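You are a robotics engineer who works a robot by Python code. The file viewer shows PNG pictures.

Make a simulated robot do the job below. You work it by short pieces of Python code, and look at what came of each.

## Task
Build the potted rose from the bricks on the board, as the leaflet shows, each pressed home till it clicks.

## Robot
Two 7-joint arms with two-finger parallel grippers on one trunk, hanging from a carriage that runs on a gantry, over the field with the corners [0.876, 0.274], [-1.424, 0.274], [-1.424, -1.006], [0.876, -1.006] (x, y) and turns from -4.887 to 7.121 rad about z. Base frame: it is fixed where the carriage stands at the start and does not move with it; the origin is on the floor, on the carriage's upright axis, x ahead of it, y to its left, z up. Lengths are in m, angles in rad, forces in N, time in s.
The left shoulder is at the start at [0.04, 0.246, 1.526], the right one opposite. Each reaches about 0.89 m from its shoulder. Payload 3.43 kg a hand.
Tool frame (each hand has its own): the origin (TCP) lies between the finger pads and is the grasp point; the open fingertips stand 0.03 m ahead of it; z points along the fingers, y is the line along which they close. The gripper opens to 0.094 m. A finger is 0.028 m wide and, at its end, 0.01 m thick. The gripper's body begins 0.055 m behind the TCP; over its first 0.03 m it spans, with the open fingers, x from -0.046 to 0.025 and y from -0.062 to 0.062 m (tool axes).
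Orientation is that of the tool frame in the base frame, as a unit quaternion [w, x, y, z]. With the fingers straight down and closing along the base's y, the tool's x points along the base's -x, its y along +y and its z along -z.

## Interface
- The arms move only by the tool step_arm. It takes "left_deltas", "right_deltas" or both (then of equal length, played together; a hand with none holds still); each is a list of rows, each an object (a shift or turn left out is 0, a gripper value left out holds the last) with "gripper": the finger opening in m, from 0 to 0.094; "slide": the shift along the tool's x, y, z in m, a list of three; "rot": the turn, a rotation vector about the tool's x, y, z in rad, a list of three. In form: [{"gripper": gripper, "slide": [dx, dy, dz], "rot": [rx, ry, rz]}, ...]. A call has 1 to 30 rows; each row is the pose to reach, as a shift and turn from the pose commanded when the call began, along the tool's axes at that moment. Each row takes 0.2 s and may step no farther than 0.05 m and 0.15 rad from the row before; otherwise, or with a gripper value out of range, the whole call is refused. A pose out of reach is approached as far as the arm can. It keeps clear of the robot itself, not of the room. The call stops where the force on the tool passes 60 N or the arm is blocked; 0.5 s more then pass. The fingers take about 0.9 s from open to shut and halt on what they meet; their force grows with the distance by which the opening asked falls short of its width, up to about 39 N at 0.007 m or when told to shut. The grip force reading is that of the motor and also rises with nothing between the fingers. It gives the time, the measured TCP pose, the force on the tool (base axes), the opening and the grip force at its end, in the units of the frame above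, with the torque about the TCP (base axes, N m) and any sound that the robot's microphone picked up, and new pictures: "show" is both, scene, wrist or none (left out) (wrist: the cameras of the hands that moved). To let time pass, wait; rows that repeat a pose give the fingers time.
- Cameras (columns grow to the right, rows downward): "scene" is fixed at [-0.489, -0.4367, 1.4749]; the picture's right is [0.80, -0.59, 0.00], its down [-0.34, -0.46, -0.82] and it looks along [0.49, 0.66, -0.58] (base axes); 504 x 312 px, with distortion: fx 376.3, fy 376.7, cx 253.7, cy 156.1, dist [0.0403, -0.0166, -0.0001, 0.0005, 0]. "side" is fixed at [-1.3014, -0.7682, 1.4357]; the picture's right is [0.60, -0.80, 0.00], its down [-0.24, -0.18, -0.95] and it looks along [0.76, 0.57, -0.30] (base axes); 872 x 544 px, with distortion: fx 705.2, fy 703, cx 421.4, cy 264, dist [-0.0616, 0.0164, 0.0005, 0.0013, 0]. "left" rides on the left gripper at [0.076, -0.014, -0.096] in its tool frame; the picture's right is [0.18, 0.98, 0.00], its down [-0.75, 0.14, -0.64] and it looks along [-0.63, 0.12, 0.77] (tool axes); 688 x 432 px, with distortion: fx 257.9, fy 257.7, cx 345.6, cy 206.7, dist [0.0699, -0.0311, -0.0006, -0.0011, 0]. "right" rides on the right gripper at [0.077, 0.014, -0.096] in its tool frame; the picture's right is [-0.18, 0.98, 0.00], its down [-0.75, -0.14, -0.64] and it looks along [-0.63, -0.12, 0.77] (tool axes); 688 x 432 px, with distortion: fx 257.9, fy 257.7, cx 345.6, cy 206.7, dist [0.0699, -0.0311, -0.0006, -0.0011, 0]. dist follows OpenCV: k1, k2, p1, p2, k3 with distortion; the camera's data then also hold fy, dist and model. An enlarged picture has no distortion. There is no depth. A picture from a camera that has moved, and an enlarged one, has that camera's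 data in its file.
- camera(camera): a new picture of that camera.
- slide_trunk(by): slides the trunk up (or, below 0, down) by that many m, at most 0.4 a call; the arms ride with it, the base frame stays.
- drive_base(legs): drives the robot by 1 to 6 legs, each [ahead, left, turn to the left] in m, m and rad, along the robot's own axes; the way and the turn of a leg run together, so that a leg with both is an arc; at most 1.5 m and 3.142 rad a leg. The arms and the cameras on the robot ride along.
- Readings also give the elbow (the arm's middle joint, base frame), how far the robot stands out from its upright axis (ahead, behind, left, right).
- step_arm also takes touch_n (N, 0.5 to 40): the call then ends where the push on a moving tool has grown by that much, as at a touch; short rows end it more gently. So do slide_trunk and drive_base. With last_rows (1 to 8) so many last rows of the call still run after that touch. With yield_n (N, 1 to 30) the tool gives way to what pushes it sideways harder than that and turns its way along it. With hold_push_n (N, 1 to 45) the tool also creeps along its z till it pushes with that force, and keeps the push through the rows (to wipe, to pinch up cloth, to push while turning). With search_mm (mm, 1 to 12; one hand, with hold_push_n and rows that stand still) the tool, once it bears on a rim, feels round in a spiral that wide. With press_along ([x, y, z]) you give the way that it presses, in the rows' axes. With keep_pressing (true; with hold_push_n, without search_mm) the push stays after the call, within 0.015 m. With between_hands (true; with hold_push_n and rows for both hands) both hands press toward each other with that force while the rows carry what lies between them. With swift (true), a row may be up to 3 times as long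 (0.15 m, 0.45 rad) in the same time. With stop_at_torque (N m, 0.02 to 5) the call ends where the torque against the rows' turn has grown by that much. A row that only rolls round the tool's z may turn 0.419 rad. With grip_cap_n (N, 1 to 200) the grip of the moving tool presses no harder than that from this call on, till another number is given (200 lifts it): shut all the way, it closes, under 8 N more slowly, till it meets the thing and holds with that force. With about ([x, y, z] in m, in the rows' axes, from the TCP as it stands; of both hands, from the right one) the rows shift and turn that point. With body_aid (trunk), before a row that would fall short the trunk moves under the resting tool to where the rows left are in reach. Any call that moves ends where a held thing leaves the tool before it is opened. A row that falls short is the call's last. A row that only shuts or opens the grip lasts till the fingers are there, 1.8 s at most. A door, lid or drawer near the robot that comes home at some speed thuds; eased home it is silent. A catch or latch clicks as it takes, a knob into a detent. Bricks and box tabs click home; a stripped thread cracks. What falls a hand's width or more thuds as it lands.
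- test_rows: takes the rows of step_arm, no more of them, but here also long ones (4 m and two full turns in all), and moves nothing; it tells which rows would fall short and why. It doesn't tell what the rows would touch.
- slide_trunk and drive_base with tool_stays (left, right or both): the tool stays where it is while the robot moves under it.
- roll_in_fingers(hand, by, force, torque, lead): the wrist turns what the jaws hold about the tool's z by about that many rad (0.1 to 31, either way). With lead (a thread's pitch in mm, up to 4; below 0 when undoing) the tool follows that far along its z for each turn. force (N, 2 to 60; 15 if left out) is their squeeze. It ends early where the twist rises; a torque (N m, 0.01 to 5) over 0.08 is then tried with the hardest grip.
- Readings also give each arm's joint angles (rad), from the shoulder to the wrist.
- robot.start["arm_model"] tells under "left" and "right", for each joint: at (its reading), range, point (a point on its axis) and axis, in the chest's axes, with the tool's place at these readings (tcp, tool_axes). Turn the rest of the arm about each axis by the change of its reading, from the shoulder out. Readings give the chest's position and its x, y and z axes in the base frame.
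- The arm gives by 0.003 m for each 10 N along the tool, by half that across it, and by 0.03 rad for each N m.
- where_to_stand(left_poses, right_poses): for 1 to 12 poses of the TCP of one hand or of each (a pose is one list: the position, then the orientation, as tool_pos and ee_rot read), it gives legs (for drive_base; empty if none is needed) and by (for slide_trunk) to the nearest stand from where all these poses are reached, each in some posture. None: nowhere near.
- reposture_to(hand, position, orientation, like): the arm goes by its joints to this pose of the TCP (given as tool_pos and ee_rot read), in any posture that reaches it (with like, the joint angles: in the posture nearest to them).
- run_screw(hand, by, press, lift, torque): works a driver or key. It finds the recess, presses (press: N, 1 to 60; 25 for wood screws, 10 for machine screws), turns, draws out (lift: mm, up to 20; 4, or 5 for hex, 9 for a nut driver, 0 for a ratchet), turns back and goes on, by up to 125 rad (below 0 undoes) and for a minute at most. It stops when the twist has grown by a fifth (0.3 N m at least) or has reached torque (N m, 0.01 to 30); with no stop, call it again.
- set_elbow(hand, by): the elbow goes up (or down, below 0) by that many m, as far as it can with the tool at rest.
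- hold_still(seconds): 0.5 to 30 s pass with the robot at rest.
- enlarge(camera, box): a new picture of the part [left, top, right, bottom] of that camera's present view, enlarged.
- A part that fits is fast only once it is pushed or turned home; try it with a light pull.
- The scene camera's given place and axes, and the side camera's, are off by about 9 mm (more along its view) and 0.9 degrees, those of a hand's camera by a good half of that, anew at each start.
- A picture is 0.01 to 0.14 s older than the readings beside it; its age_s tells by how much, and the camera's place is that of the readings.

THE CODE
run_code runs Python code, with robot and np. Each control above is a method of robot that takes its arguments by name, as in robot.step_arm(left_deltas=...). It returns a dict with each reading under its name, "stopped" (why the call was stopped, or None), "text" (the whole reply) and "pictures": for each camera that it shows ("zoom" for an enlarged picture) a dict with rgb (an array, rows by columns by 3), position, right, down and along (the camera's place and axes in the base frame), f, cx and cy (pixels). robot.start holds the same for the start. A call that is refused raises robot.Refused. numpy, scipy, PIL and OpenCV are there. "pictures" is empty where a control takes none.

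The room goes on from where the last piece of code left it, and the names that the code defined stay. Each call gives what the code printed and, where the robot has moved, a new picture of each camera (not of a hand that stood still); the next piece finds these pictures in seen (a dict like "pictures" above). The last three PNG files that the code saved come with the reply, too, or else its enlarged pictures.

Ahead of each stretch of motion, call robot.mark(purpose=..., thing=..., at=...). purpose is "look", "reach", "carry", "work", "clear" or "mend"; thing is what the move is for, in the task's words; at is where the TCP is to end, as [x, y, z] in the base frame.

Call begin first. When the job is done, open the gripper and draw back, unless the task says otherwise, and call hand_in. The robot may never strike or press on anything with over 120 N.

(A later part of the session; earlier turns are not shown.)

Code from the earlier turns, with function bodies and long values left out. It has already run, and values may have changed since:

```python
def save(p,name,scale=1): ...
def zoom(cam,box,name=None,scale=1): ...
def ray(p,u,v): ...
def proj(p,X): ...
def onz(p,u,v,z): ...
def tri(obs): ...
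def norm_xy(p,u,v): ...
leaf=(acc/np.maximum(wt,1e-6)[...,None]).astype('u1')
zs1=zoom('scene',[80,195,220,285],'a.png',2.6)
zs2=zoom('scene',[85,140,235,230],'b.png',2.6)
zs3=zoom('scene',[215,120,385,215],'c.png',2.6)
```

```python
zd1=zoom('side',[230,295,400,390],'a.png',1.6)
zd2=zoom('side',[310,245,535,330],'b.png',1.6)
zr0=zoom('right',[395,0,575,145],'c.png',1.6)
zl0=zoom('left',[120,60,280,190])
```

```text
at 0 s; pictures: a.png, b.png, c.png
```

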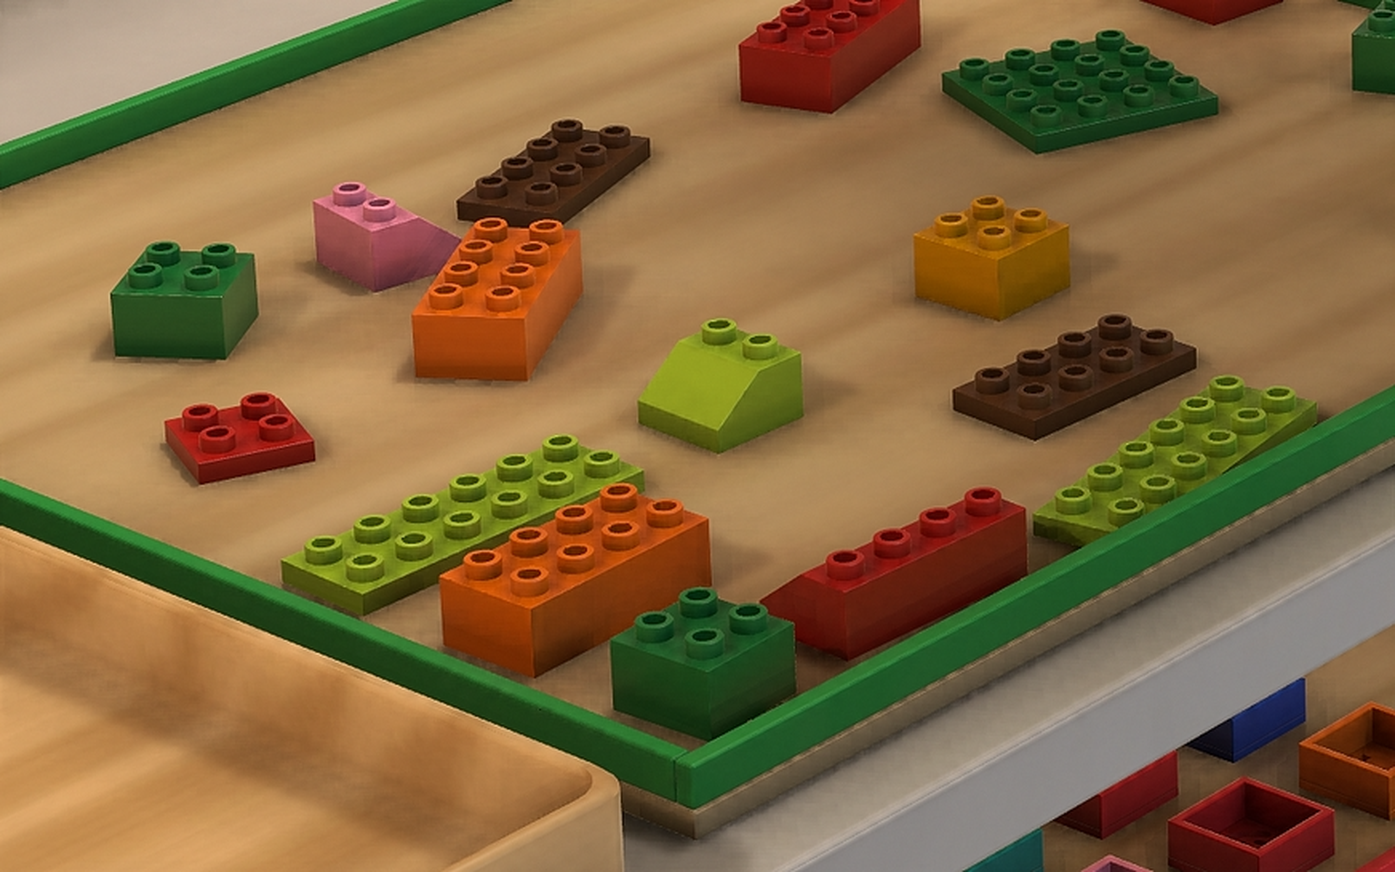

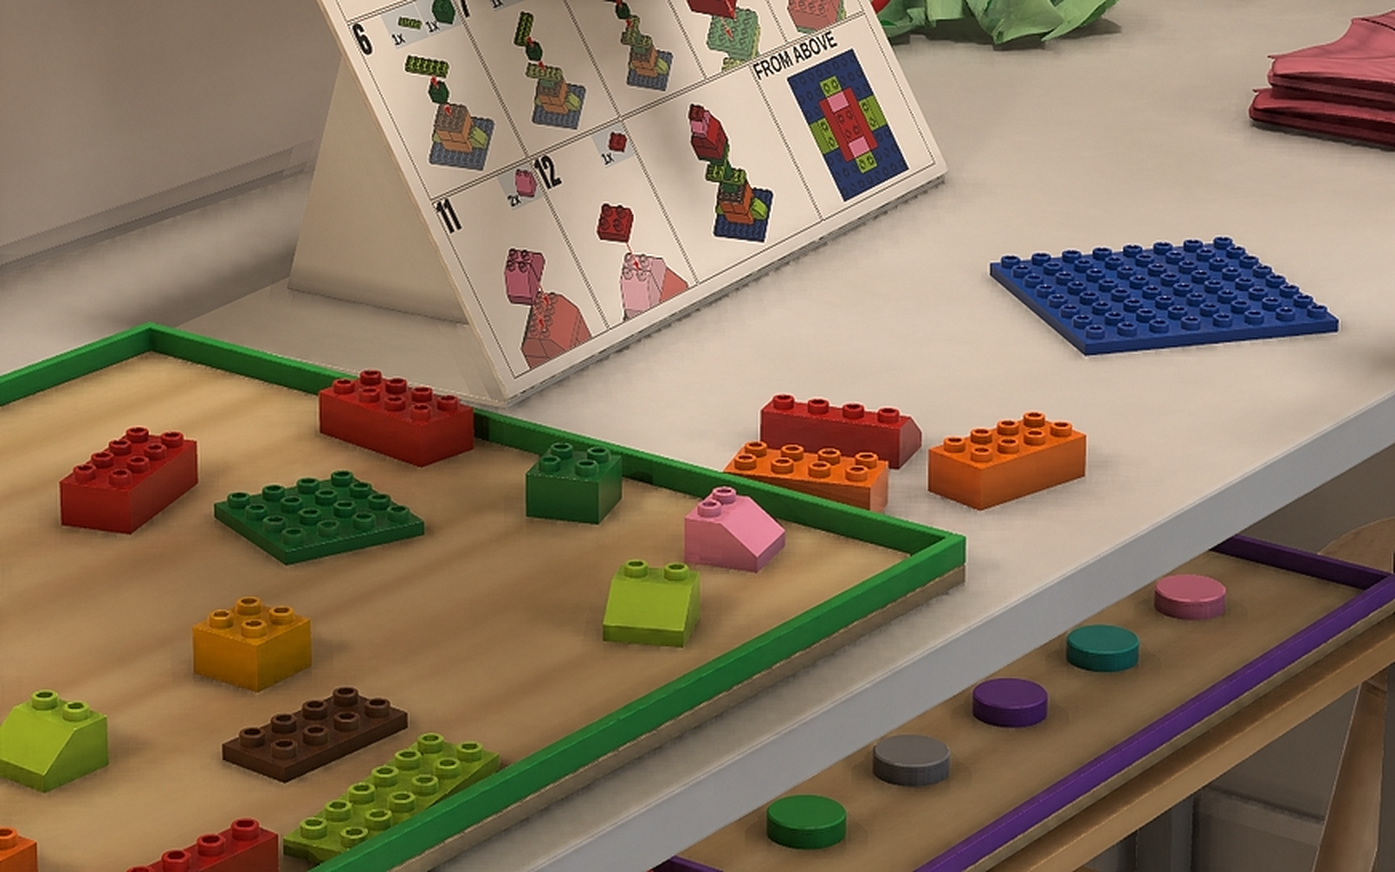

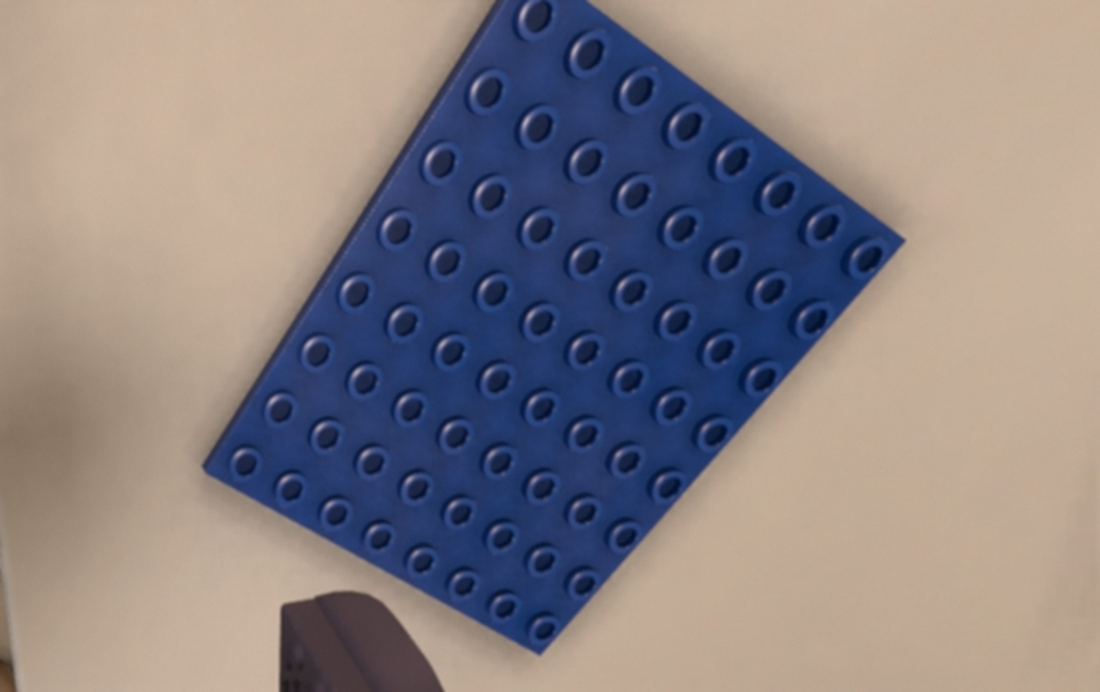

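```python
save(zl0,'a.png',1.6)
zs4=zoom('scene',[322,115,386,158],'b.png',2.6)
zd3=zoom('side',[462,245,534,285],'c.png',1.6)
```

```text
at 0 s; pictures: a.png, b.png, c.png
```

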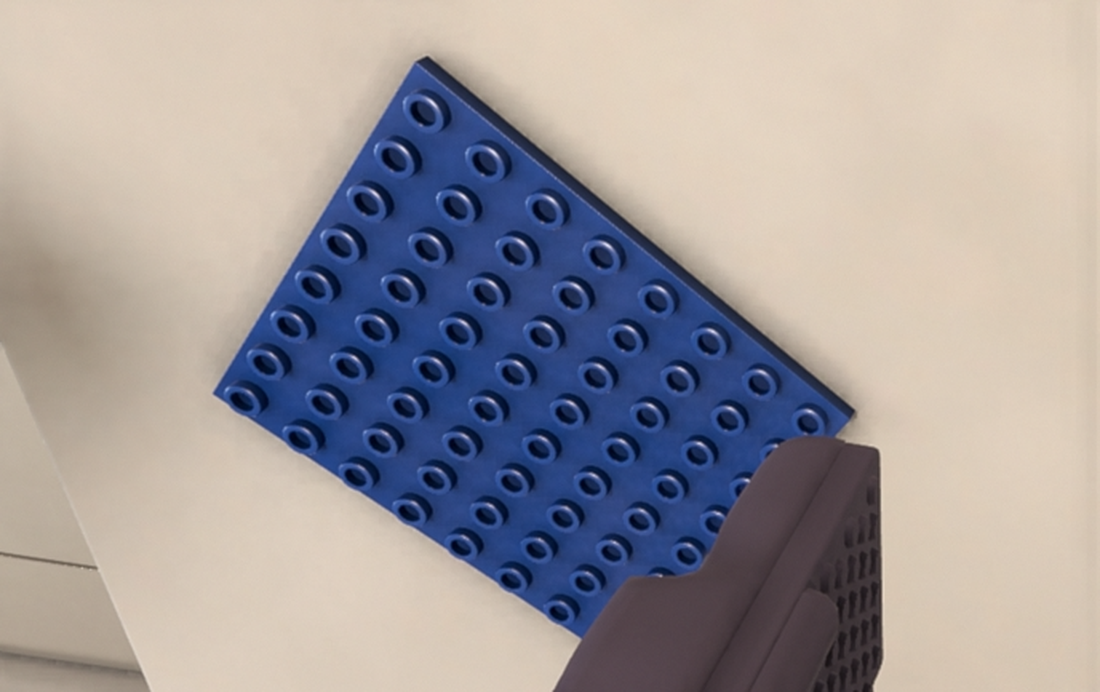

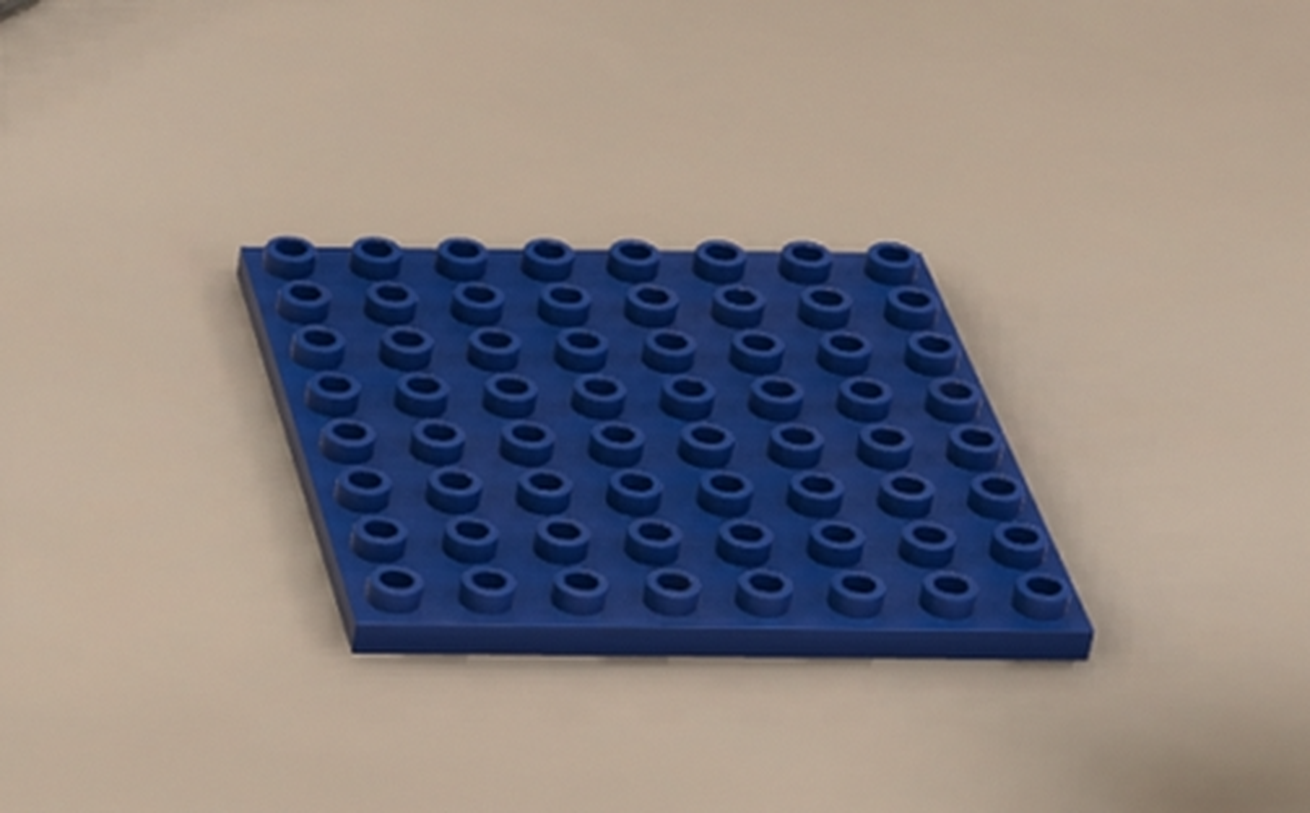

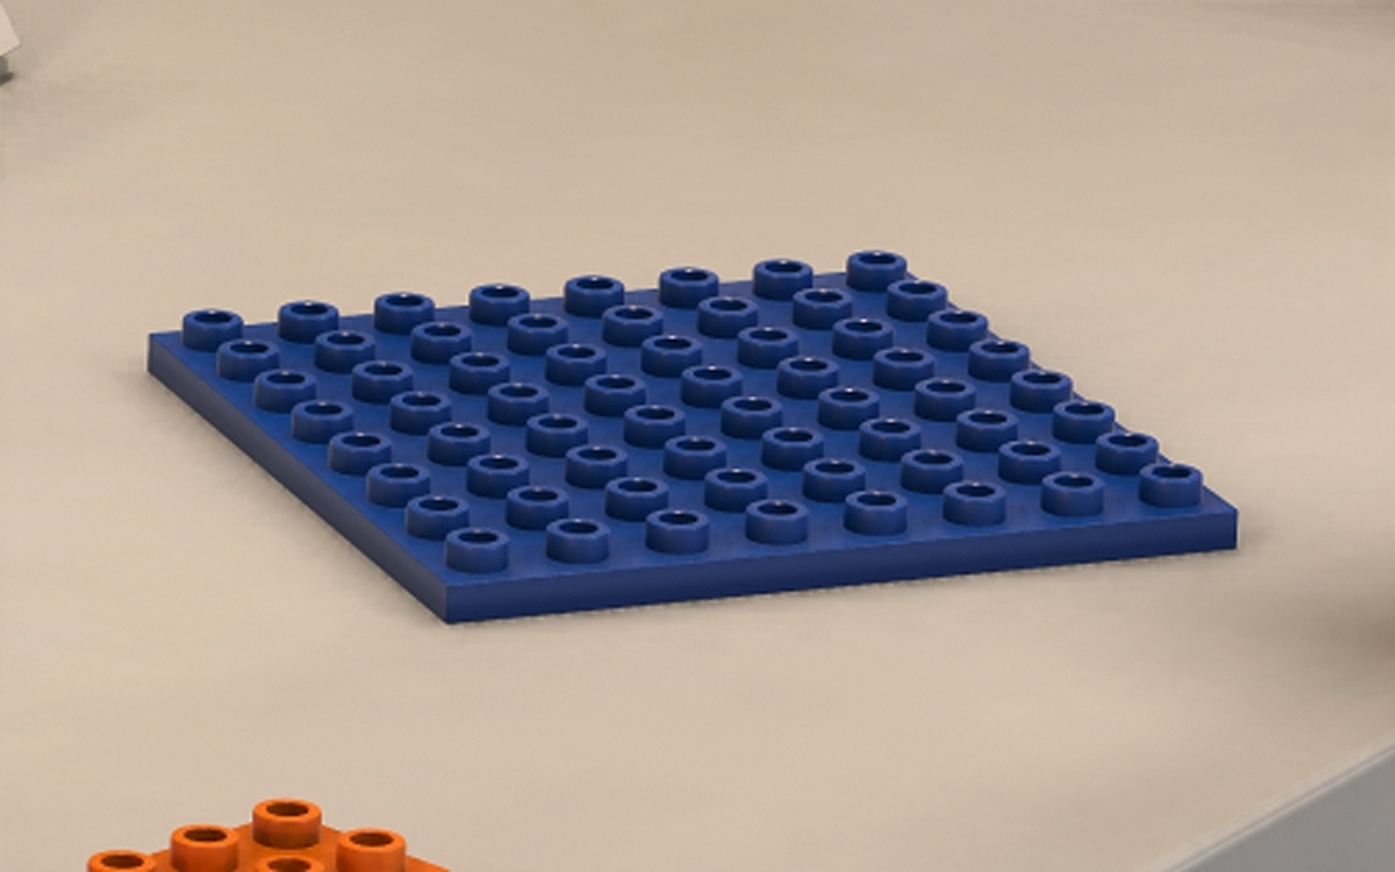

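```python
lib=r'''
import numpy as np, cv2
from scipy.spatial.transform import Rotation as Rot
from scipy.optimize import least_squares, minimize
from scipy.ndimage import map_coordinates, gaussian_filter
PITCH=0.016; HB=0.0192; HP=0.0064; SH=0.0045; SRO=0.0047; SRI=0.003; GAP=0.0001; LIP=0.0058
def T(p=(0,0,0),R=None):
    M=np.eye(4); M[:3,3]=p
    if R is not None: M[:3,:3]=R
    return M
def Rz(a): return Rot.from_rotvec([0,0,a]).as_matrix()
def Tz(x,y,z,a): return T((x,y,z),Rz(a))
def T6(v): return T(v[:3],Rot.from_rotvec(v[3:6]).as_matrix())
def v6(M): return np.r_[M[:3,3],Rot.from_matrix(M[:3,:3]).as_rotvec()]
def ap(M,P): return np.asarray(P)@M[:3,:3].T+M[:3,3]
def yaw(M): return np.arctan2(M[1,0],M[0,0])
def wrap(a,p=2*np.pi): return (a+p/2)%p-p/2
inv=np.linalg.inv
def camT(p):
    R=np.stack([p['right'],p['down'],p['along']],1); return T(p['position'],Rot.from_matrix(R).as_matrix())
def pj(p,Pc): return np.stack([Pc[...,0]/Pc[...,2]*p['f']+p['cx'],Pc[...,1]/Pc[...,2]*p['f']+p['cy']],-1)
class Brick:
    # origin bottom centre; nx studs along x, ny along y; a slope falls toward +y
    def __init__(s,nx,ny,h,slope=False):
        s.nx,s.ny,s.h,s.slope=nx,ny,h,slope
        a=nx*PITCH/2-GAP; b=ny*PITCH/2-GAP; s.a,s.b=a,b
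        s.studs=np.array([[(i-(nx-1)/2)*PITCH,(j-(ny-1)/2)*PITCH,h] for i in range(nx) for j in range(1 if slope else ny)])
        prof=[(-b,0),(b,0),(b,LIP),(0,h),(-b,h)] if slope else [(-b,0),(b,0),(b,h),(-b,h)]
        E=[];pl=[((1,0,0),a),((-1,0,0),a)]
        for k,(y,z) in enumerate(prof):
            y2,z2=prof[(k+1)%len(prof)]
            E+=[((-a,y,z),(a,y,z)),((-a,y,z),(-a,y2,z2)),((a,y,z),(a,y2,z2))]
            n=np.array([0,z2-z,-(y2-y)]);n=n/np.linalg.norm(n);pl.append((n,n@np.array([0,y,z])))
        s.E=np.array(E);s.N=np.array([q[0] for q in pl],float);s.D=np.array([q[1] for q in pl])
        P=[];Tn=[];K=[];C=[]
        for p,q in s.E:
            L=np.linalg.norm(q-p);n=max(2,int(L/0.0015))
            for t in (np.arange(n)+.5)/n:
                if min(t,1-t)*L<0.001: continue
                P.append(p+(q-p)*t);Tn.append((q-p)/L);K.append(3 if max(p[2],q[2])==0 else 0);C.append(P[-1])
        for c in s.studs:
            for r,k in((SRI,1),(SRO,2)):
                for t in np.arange(14)*2*np.pi/14:
                    P.append(c+[r*np.cos(t),r*np.sin(t),SH]);Tn.append([-np.sin(t),np.cos(t),0]);K.append(k);C.append(c+[0,0,SH])
        s.P=np.array(P);s.Tn=np.array(Tn);s.K=np.array(K);s.C=np.array(C)
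    def hides(s,P,o,studs=True,eps=0.00025):
        d=o-P;d=d/np.linalg.norm(d,axis=1,keepdims=True)
        h=convex_hit(s.N,s.D-eps,P,d)
        if studs:
            for c in s.studs:
                with np.errstate(all='ignore'):
                    t0=(c[2]-P[:,2])/d[:,2];t1=(c[2]+SH-eps-P[:,2])/d[:,2]
                lo=np.maximum(np.minimum(t0,t1),0);hi=np.maximum(t0,t1)
                q=P[:,:2]-c[:2];t=np.clip(-(q*d[:,:2]).sum(1)/(d[:,:2]**2).sum(1),lo,np.maximum(hi,lo))
                h|=(hi>lo)&(np.linalg.norm(q+d[:,:2]*t[:,None],axis=1)<SRO+0.0003)
        return h
def convex_hit(N,D,P,d):
    nd=d@N.T;num=D-P@N.T
    with np.errstate(all='ignore'): t=num/nd
    lo=np.max(np.where(nd<0,t,0),1);hi=np.min(np.where(nd>0,t,9),1)
    return hi>np.maximum(lo,0)
class Box:
    def __init__(s,lo,hi):
        s.N=np.r_[np.eye(3),-np.eye(3)];s.D=np.r_[hi,-np.array(lo)]
    def hides(s,P,o,**k):
        d=o-P;d=d/np.linalg.norm(d,axis=1,keepdims=True);return convex_hit(s.N,s.D,P,d)
def visible(p,B,M,occ=(),mg=4):
    # M: brick in camera frame; occ: list of (shape, pose in camera frame)
    Pc=ap(M,B.P);uv=pj(p,Pc);h,w=p['rgb'].shape[:2]
    v=(uv[:,0]>mg)&(uv[:,0]<w-mg)&(uv[:,1]>mg)&(uv[:,1]<h-mg)&(Pc[:,2]>0.02)
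    v&=~B.hides(B.P,inv(M)[:3,3])
    for S,Mo in occ:
        I=inv(Mo)
        if v.any(): v[v]&=~S.hides(ap(I,Pc[v]),I[:3,3],eps=-0.0004)
    return v
def grads(p,sig):
    key='g%.2f'%sig
    if key not in p:
        im=np.sqrt(p['rgb'].astype('f4')+4)
        im=cv2.GaussianBlur(im,(0,0),sig)
        gx=cv2.Sobel(im,cv2.CV_32F,1,0,scale=sig/8);gy=cv2.Sobel(im,cv2.CV_32F,0,1,scale=sig/8)
        p[key]=(gx,gy)
    return p[key]
def samp(im,uv):
    sh=uv.shape[:-1];m=uv.reshape(-1,2).astype('f4');n=len(m);pad=(-n)%1000
    m=np.r_[m,np.zeros((pad,2),'f4')].reshape(-1,1000,2)
    return cv2.remap(im,m[...,0],m[...,1],cv2.INTER_LINEAR).reshape(-1,3)[:n].reshape(sh+(3,))
def uvn(p,M,P,Tn):
    uv=pj(p,ap(M,P));t=pj(p,ap(M,P+Tn*1e-4))-uv;t/=np.linalg.norm(t,axis=1,keepdims=True)+1e-12
    return uv,np.stack([-t[:,1],t[:,0]],1)
def eresp(p,uv,n,sig):
    gx,gy=grads(p,sig);return np.linalg.norm(samp(gx,uv)*n[...,:1]+samp(gy,uv)*n[...,1:],axis=-1)
def score(p,B,M,v,sig):
    uv,n=uvn(p,M,B.P[v],B.Tn[v]);return np.mean(np.tanh(eresp(p,uv,n,sig)/0.6))
def measure(p,B,M,occ=(),rng=0.0008,sig=1.2,kinds=(0,1,2,3)):
    v=visible(p,B,M,occ)&np.isin(B.K,kinds);idx=np.where(v)[0]
    if len(idx)==0: return idx,np.zeros((0,2)),np.zeros((0,2)),np.zeros(0)
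    uv,n=uvn(p,M,B.P[v],B.Tn[v]);k=max(2.0,rng*p['f']/M[2,3])
    s=np.arange(-k,k+.01,0.25);q=uv[:,None]+n[:,None]*s[None,:,None]
    g=eresp(p,q,np.broadcast_to(n[:,None],q.shape),sig)
    pk=np.zeros_like(g,bool);pk[:,1:-1]=(g[:,1:-1]>=g[:,:-2])&(g[:,1:-1]>g[:,2:])
    j=np.argmax(g*pk*np.exp(-.5*(s/(k*.7))**2),1);i=np.arange(len(j))
    ok=pk[i,j]&(g[i,j]>0.07)
    return idx[ok],q[i,j][ok],n[ok],np.tanh(g[i,j][ok]/0.4)
def draw(p,items,scale=1.6,occ=()):
    im=cv2.resize(p['rgb'],None,fx=scale,fy=scale,interpolation=cv2.INTER_CUBIC)
    for B,M in items:
        v=visible(p,B,M,[o for o in list(items)+list(occ) if o[1] is not M])
        for u in pj(p,ap(M,B.P[v])): cv2.circle(im,tuple(int(x) for x in np.round(((u+.5)*scale-.5)*16)),16,(0,255,255),-1,cv2.LINE_AA,4)
    return im
def fit(views,B,M0,dof,rngs=(0.001,0.0006,0.0004),prior=None,kinds=(0,1,2,3)):
    # views: (picture, frame->camera transform, occluders in that frame); dof: indices of local xyz,rotvec
    M=M0.copy();dof=list(dof);x=np.zeros(len(dof))
    def mk(x):
        d=np.zeros(6);d[dof]=x;return M0@T6(d)
    for rng in rngs:
        ms=[measure(p,B,C@mk(x),[(S,C@Mo) for S,Mo in occ],rng,kinds=kinds) for p,C,occ in views]
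        def res(x):
            M=mk(x);r=[((pj(p,ap(C@M,B.P[i]))-q)*n).sum(1)*w for (p,C,occ),(i,q,n,w) in zip(views,ms)]
            if prior is not None: r.append(x/np.array(prior))
            return np.concatenate(r)
        s=least_squares(res,x,loss='soft_l1',f_scale=0.5,x_scale=[1e-3 if d<3 else 2e-2 for d in dof]);x=s.x
    return mk(x),dict(n=len(s.fun),med=round(float(np.median(abs(s.fun))),2),ms=ms)
def coarse(p,C,B,M0,occ=(),r=0.006,ra=0.12,step=0.001,da=0.03):
    sig=round(max(1.2,0.0004*p['f']/(C@M0)[2,3]),1)
    v=visible(p,B,C@M0,[(S,C@Mo) for S,Mo in occ]);P=B.P[v];Tn=B.Tn[v]
    if len(P)>500: P=P[::len(P)//500+1];Tn=Tn[::len(Tn)//500+1]
    g=np.arange(-r,r+1e-9,step);D=np.array([[x,y,0] for x in g for y in g]);best=(-1,)
    for a in np.arange(-ra,ra+1e-9,da):
        M=C@M0@Tz(0,0,0,a);uv,n=uvn(p,M,P,Tn)
        q=pj(p,ap(M,P[None]+D[:,None]));sc=np.tanh(eresp(p,q,np.broadcast_to(n,q.shape),sig)/0.8).mean(1)
        j=sc.argmax()
        if sc[j]>best[0]: best=(sc[j],M0@Tz(0,0,0,a)@T(D[j]))
    return best[1],round(float(best[0]),3)
'''
open('lib.py','w').write(lib); exec(lib)
obs={'A':[(zs4,290/2.6,249/2.6),(zd3,212/1.6,320/1.6),(zl0,806/1.6,419/1.6),(zr0,866/1.6,258/1.6)],
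'B':[(zs4,396/2.6,579/2.6),(zd3,476/1.6,538/1.6),(zl0,423/1.6,110/1.6),(zr0,536/1.6,17/1.6)],
'C':[(zs4,1042/2.6,584/2.6),(zd3,1171/1.6,472/1.6),(zl0,243/1.6,399/1.6),(zr0,243/1.6,461/1.6)]}
X={k:tri(o[2:]) for k,o in obs.items()};print(X)
print(np.linalg.norm(X['A'][0]-X['B'][0])/7,np.linalg.norm(X['C'][0]-X['B'][0])/7)
print({k:tri(o) for k,o in obs.items()})
```

```text
{'A': (array([0.42806259, 0.32465707, 0.78073563]), [0.003, 0.003]), 'B': (array([0.36116312, 0.23370333, 0.77841917]), [0.0043, 0.0043]), 'C': (array([0.45336146, 0.16519436, 0.77500999]), [0.004, 0.004])}
0.01613304853748885 0.01641653939992081
{'A': (array([0.42363502, 0.32492845, 0.79174641]), [0.0091, 0.0141, 0.0038, 0.0074]), 'B': (array([0.3580104 , 0.23598627, 0.790709  ]), [0.0085, 0.0137, 0.0056, 0.0082]), 'C': (array([0.44706571, 0.16871415, 0.79056343]), [0.0092, 0.0137, 0.0068, 0.0083])}
at 0 s; pictures: none, as the robot has not moved
```

```python
PL=Brick(8,8,HP)
# plate frame: x from B to C, y from B to A
s=3.5*PITCH; loc={'A':(-s,s),'B':(-s,-s),'C':(s,-s),'D':(s,s)}
pts={'scene':(zs4,2.6,dict(A=(290,249),B=(396,579),C=(1042,584),D=(891,254))),
'side':(zd3,1.6,dict(A=(212,320),B=(476,538),C=(1171,472),D=(876,260))),
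'left':(zl0,1.6,dict(A=(806,419),B=(423,110),C=(243,399))),
'right':(zr0,1.6,dict(A=(866,258),B=(536,17),C=(243,461),D=(543,628)))}
M0=Tz(0.44,0.245,0.768,np.arctan2(0.1652-0.2337,0.4534-0.3612))
Mc={}
for k,(p,sc,d) in pts.items():
    P=np.array([loc[n]+(HP+SH,) for n in d]);q=(np.array(list(d.values()))+.5)/sc-.5
    C=inv(camT(p))
    r=least_squares(lambda x:np.r_[(pj(p,ap(C@M0@T6(x),P))-q).ravel(),x[3:]*20],np.zeros(6))
    M,info=fit([(p,C,[])],PL,M0@T6(r.x),range(6),rngs=(0.001,0.0007,0.0005,0.0005))
    Mc[k]=C@M
    print(k,np.round(v6(M),4),info['n'],info['med'])
save(draw(zs4,[(PL,Mc['scene'])],2.6),'a.png');save(draw(zd3,[(PL,Mc['side'])],1.6),'b.png');save(draw(zl0,[(PL,Mc['left'])],2),'c.png')
```

```text
scene [ 4.334e-01  2.369e-01  7.776e-01  4.000e-04  4.200e-03 -6.490e-01] 2208 0.5
side [ 4.332e-01  2.564e-01  7.903e-01  7.400e-03 -5.000e-04 -6.357e-01] 2101 0.63
left [ 0.4447  0.246   0.7684  0.0012 -0.0042 -0.639 ] 1906 0.44
right [ 0.4344  0.2406  0.7773  0.0053 -0.0026 -0.6415] 2149 0.31
at 0 s; pictures: a.png, b.png, c.png
```

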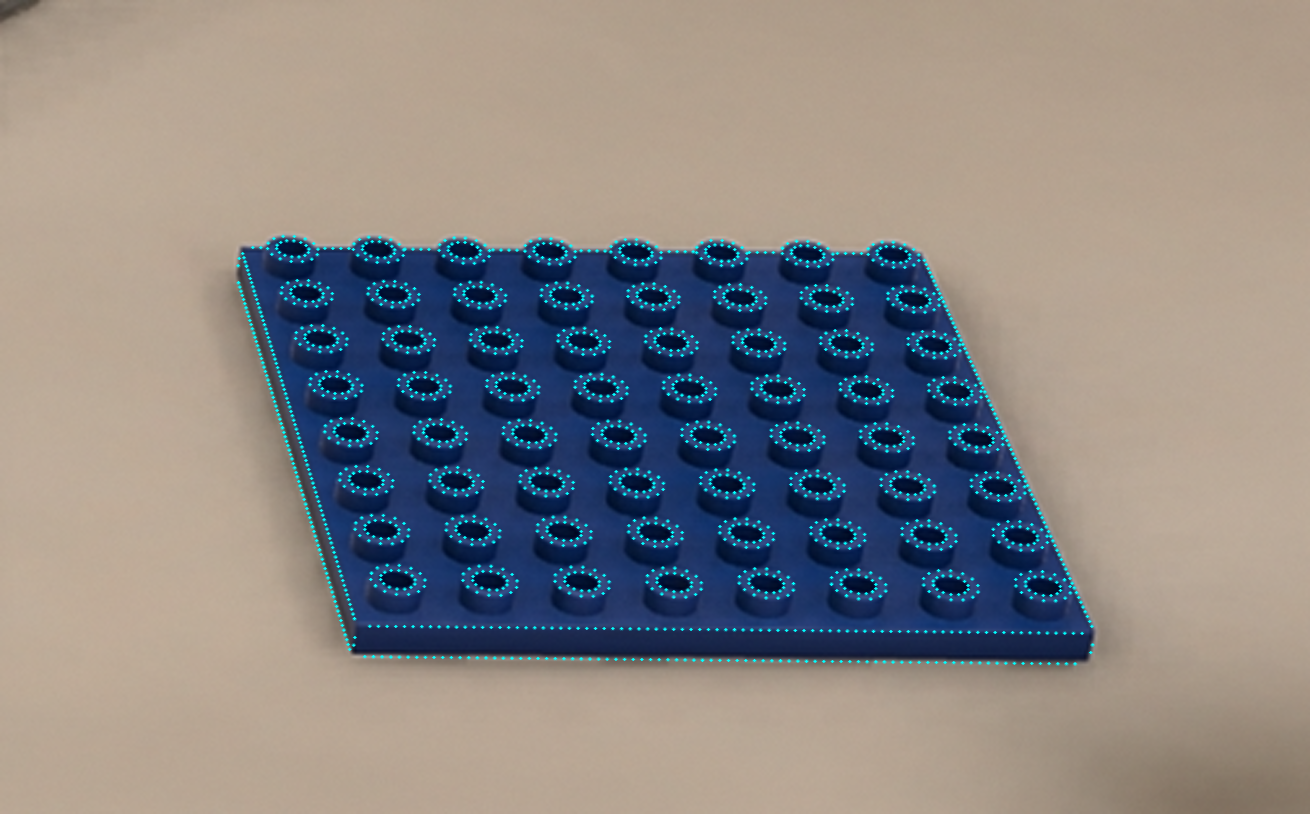

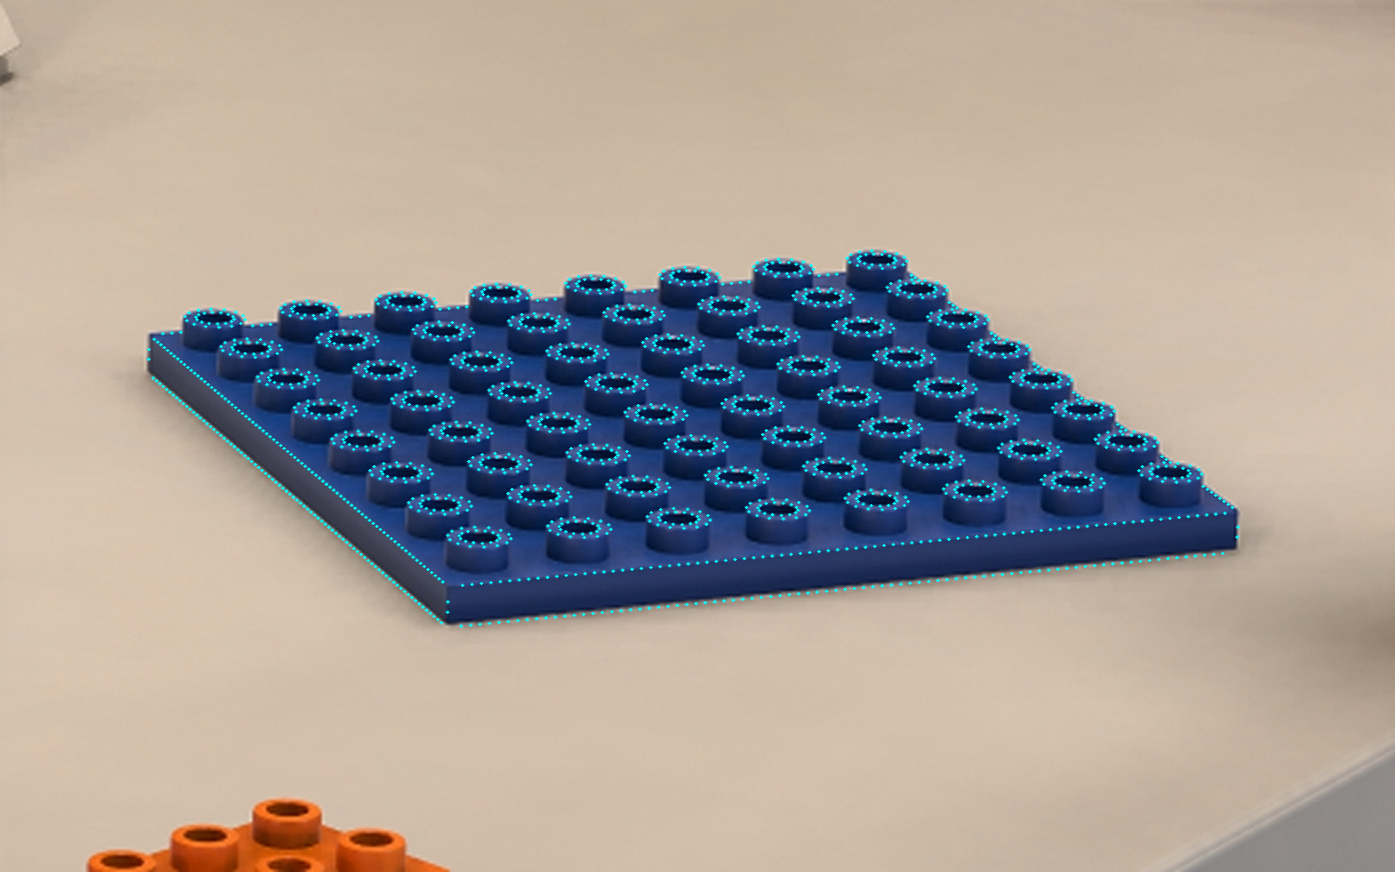

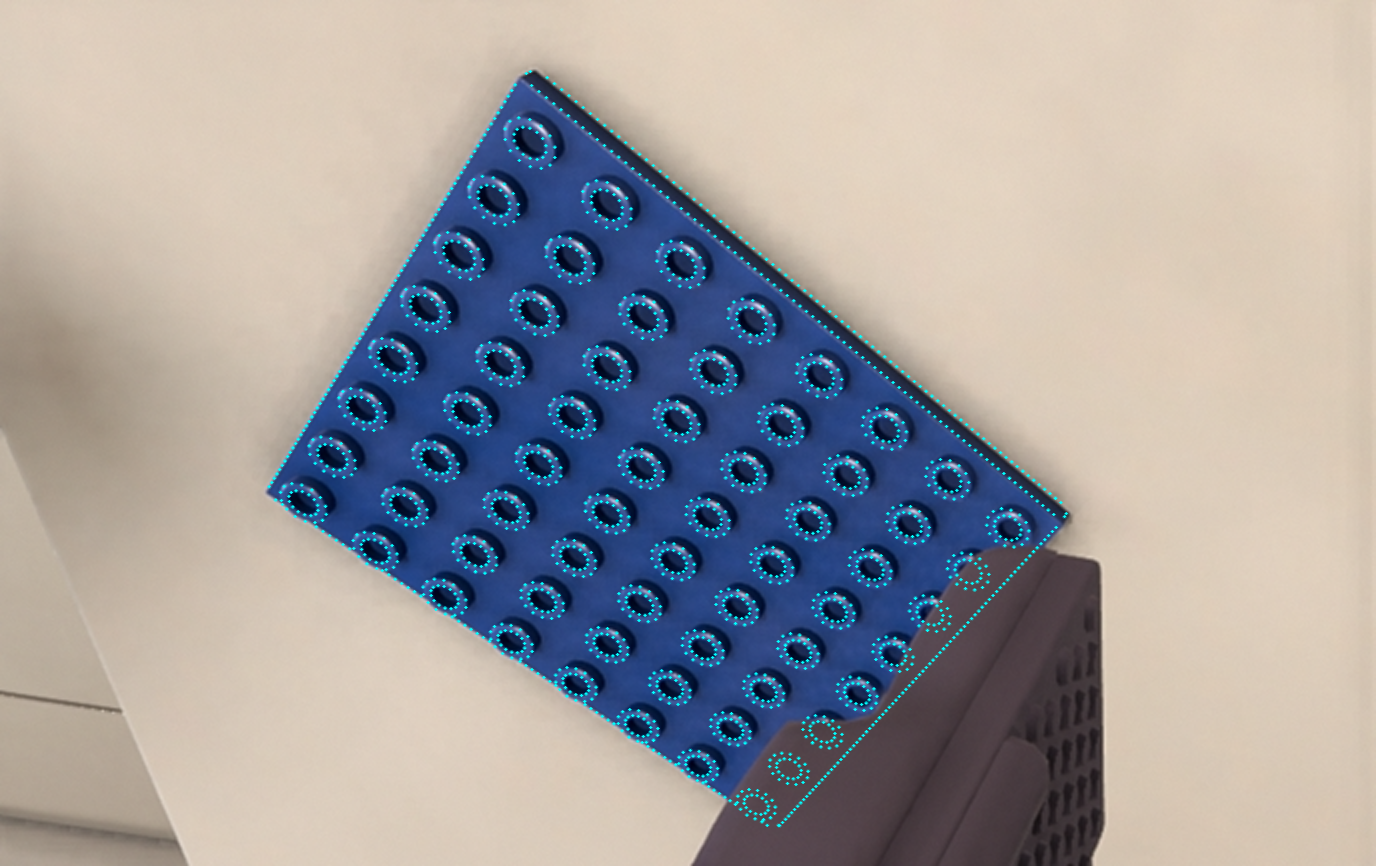

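```python
# dims from plate
cams0={k:pts[k][0] for k in pts}
ms={k:measure(cams0[k],PL,Mc[k],rng=0.0007) for k in cams0}
def Pdim(B,i,d):
    P=B.P[i].copy();K=B.K[i];C=B.C[i]
    for k,r0,dr in((1,SRI,d[0]),(2,SRO,d[1])):
        m=K==k;P[m]=C[m]+(P[m]-C[m])*(1+dr/r0);P[m,2]+=d[2]
    P[K==3,2]+=d[3]
    m=(K==0)|(K==3)
    P[m,0]+=np.where(abs(P[m,0])>B.a-1e-6,np.sign(P[m,0])*d[4],0);P[m,1]+=np.where(abs(P[m,1])>B.b-1e-6,np.sign(P[m,1])*d[4],0)
    return P
def res(x):
    return np.concatenate([((pj(cams0[k],ap(Mc[k]@T6(x[5+6*j:11+6*j]),Pdim(PL,ms[k][0],x[:5])))-ms[k][1])*ms[k][2]).sum(1)*ms[k][3] for j,k in enumerate(cams0)])
r=least_squares(res,np.zeros(29),loss='soft_l1',f_scale=0.4,x_scale=1e-3);print('dSRI,dSRO,dSH,dbottom,dside mm',np.round(r.x[:5]*1e3,2),np.median(abs(r.fun)))
```

```text
dSRI,dSRO,dSH,dbottom,dside mm [-0.23 -0.03 -0.07  0.45 -0.22] 0.30978330234289925
at 0 s; pictures: none, as the robot has not moved
```

```python
HP=0.0062; SRI=0.0028; GAP=0.0002
PL=Brick(8,8,0.006)
K={'b24':Brick(4,2,HB),'b22':Brick(2,2,HB),'p24':Brick(4,2,HP),'p26':Brick(6,2,HP),'p44':Brick(4,4,HP),'p22':Brick(2,2,HP),'s22':Brick(2,2,HB,True),'s24':Brick(4,2,HB,True)}
clk={
'redplate':('p22',zs1,[(191,152),(249,143),(184,189),(243,182)]),
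'limeplate1':('p26',zs1,[(162,396),(178,436),(461,272),(482,308)]),
'orange1':('b24',zs1,[(226,505),(247,545),(412,414),(437,454)]),
'green1':('b22',zs1,[(313,660),(340,702),(375,625),(404,666)]),
'redslope1':('s24',zs1,[(546,591),(736,506)],(0,1)),
'limeslope1':('s22',zs1,[(660,149),(682,182)],(-1,0)),
'brown1':('p24',zs1,[(902,246),(925,283),(1060,180),(1085,215)]),
'limeplate2':('p26',zs1,[(865,474),(904,510),(1109,309),(1148,341)]),
'yellow':('b22',zs2,[(865,506),(892,534),(913,485),(940,512)]),
'green2':('b22',zs2,[(193,412),(160,444),(235,425),(202,456)]),
'pink1':('s22',zs2,[(395,352),(405,382)],(1,0)),
'orange2':('b24',zs2,[(379,529),(424,541),(476,433),(519,445)]),
'brown2':('p24',zs2,[(555,335),(588,352),(664,262),(697,279)]),
'red1':('b24',zs2,[(876,177),(909,193),(974,114),(1007,130)]),
'green44':('p44',zs2,[(1050,235),(1073,318),(1188,213),(1217,296)]),
'red2':('b24',zs3,[(105,237),(139,227),(159,294),(193,283)]),
'green3':('b22',zs3,[(268,388),(244,409),(303,402),(279,424)]),
'pink2':('s22',zs3,[(373,523),(400,501)],(0,-1)),
'limeslope2':('s22',zs3,[(240,621),(281,637)],(-1,-1)),
'redslope2':('s24',zs3,[(556,326),(659,373)],(1,0)),
'orange3':('b24',zs3,[(488,407),(467,429),(600,450),(578,473)]),
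'orange4':('b24',zs3,[(708,438),(730,460),(815,407),(838,431)])}
ontable={'redslope2','orange3','orange4'}
BK={n:K[c[0]] for n,c in clk.items()}
Ws={}
for n,c in clk.items():
    B=BK[n];p=c[1];z=0.778+(0 if n in ontable else 0.008)
    Q=np.array([onz(p,(u+.5)/2.6-.5,(v+.5)/2.6-.5,z+B.h+SH) for u,v in c[2]])
    ctr=Q.mean(0);d=Q[1]-Q[0] if B.slope else Q[2:].mean(0)-Q[:2].mean(0)
    a=np.arctan2(d[1],d[0])
    if B.slope:
        if np.dot([-np.sin(a),np.cos(a)],c[3])<0: a+=np.pi
        ctr[:2]+=0.008*np.array([-np.sin(a),np.cos(a)])
    M,info=fit([(p,inv(camT(p)),[])],B,Tz(ctr[0],ctr[1],z,a),[0,1,5],rngs=(0.001,0.0007,0.0005))
    Ws[n]=M;print(n,np.round(M[:3,3],4),round(np.degrees(yaw(M)),1),round(np.linalg.norm(d),4),info['med'])
for p,nm in((zs1,'a'),(zs2,'b'),(zs3,'c')):
    C=inv(camT(p));save(draw(p,[(BK[n],C@Ws[n]) for n in Ws],2.6),nm+'.png')
```

```text
redplate [-0.3812  0.3663  0.786 ] -114.7 0.0158 0.44
limeplate1 [-0.3815  0.2782  0.786 ] -2.5 0.0807 0.25
orange1 [-0.3971  0.2207  0.786 ] 1.2 0.0485 0.26
green1 [-0.4122  0.1615  0.786 ] 2.8 0.0158 0.38
redslope1 [-0.343   0.1624  0.786 ] -3.1 0.0487 0.44
limeslope1 [-0.2889  0.2761  0.786 ] 86.5 0.016 0.28
brown1 [-0.2156  0.2116  0.786 ] -3.5 0.0482 0.5
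limeplate2 [-0.2433  0.1516  0.786 ] 9.4 0.0806 0.41
yellow [-0.1776  0.2755  0.786 ] 0.8 0.0164 0.49
green2 [-0.3373  0.438   0.786 ] -58.2 0.0162 0.27
pink1 [-0.2658  0.4313  0.786 ] -101.7 0.0169 0.43
orange2 [-0.2837  0.3673  0.786 ] 31.8 0.0481 0.4
brown2 [-0.1965  0.435   0.786 ] 18.3 0.0486 0.33
red1 [-0.0761  0.4344  0.786 ] 16.9 0.048 0.48
green44 [-0.0488  0.3544  0.786 ] -21.3 0.0484 0.5
red2 [0.0487 0.3941 0.786 ] -96.1 0.0477 0.41
green3 [0.0304 0.283  0.786 ] -70.6 0.0162 0.42
pink2 [0.0277 0.1988 0.786 ] -165.1 0.0162 0.41
limeslope2 [-0.0554  0.1784  0.786 ] 114.4 0.0165 0.46
redslope2 [0.1735 0.2458 0.778 ] -74.3 0.0496 0.26
orange3 [0.1036 0.2162 0.778 ] -70.3 0.0487 0.47
orange4 [0.1798 0.1643 0.778 ] -12.4 0.0473 0.48
at 0 s; pictures: a.png, b.png, c.png
```

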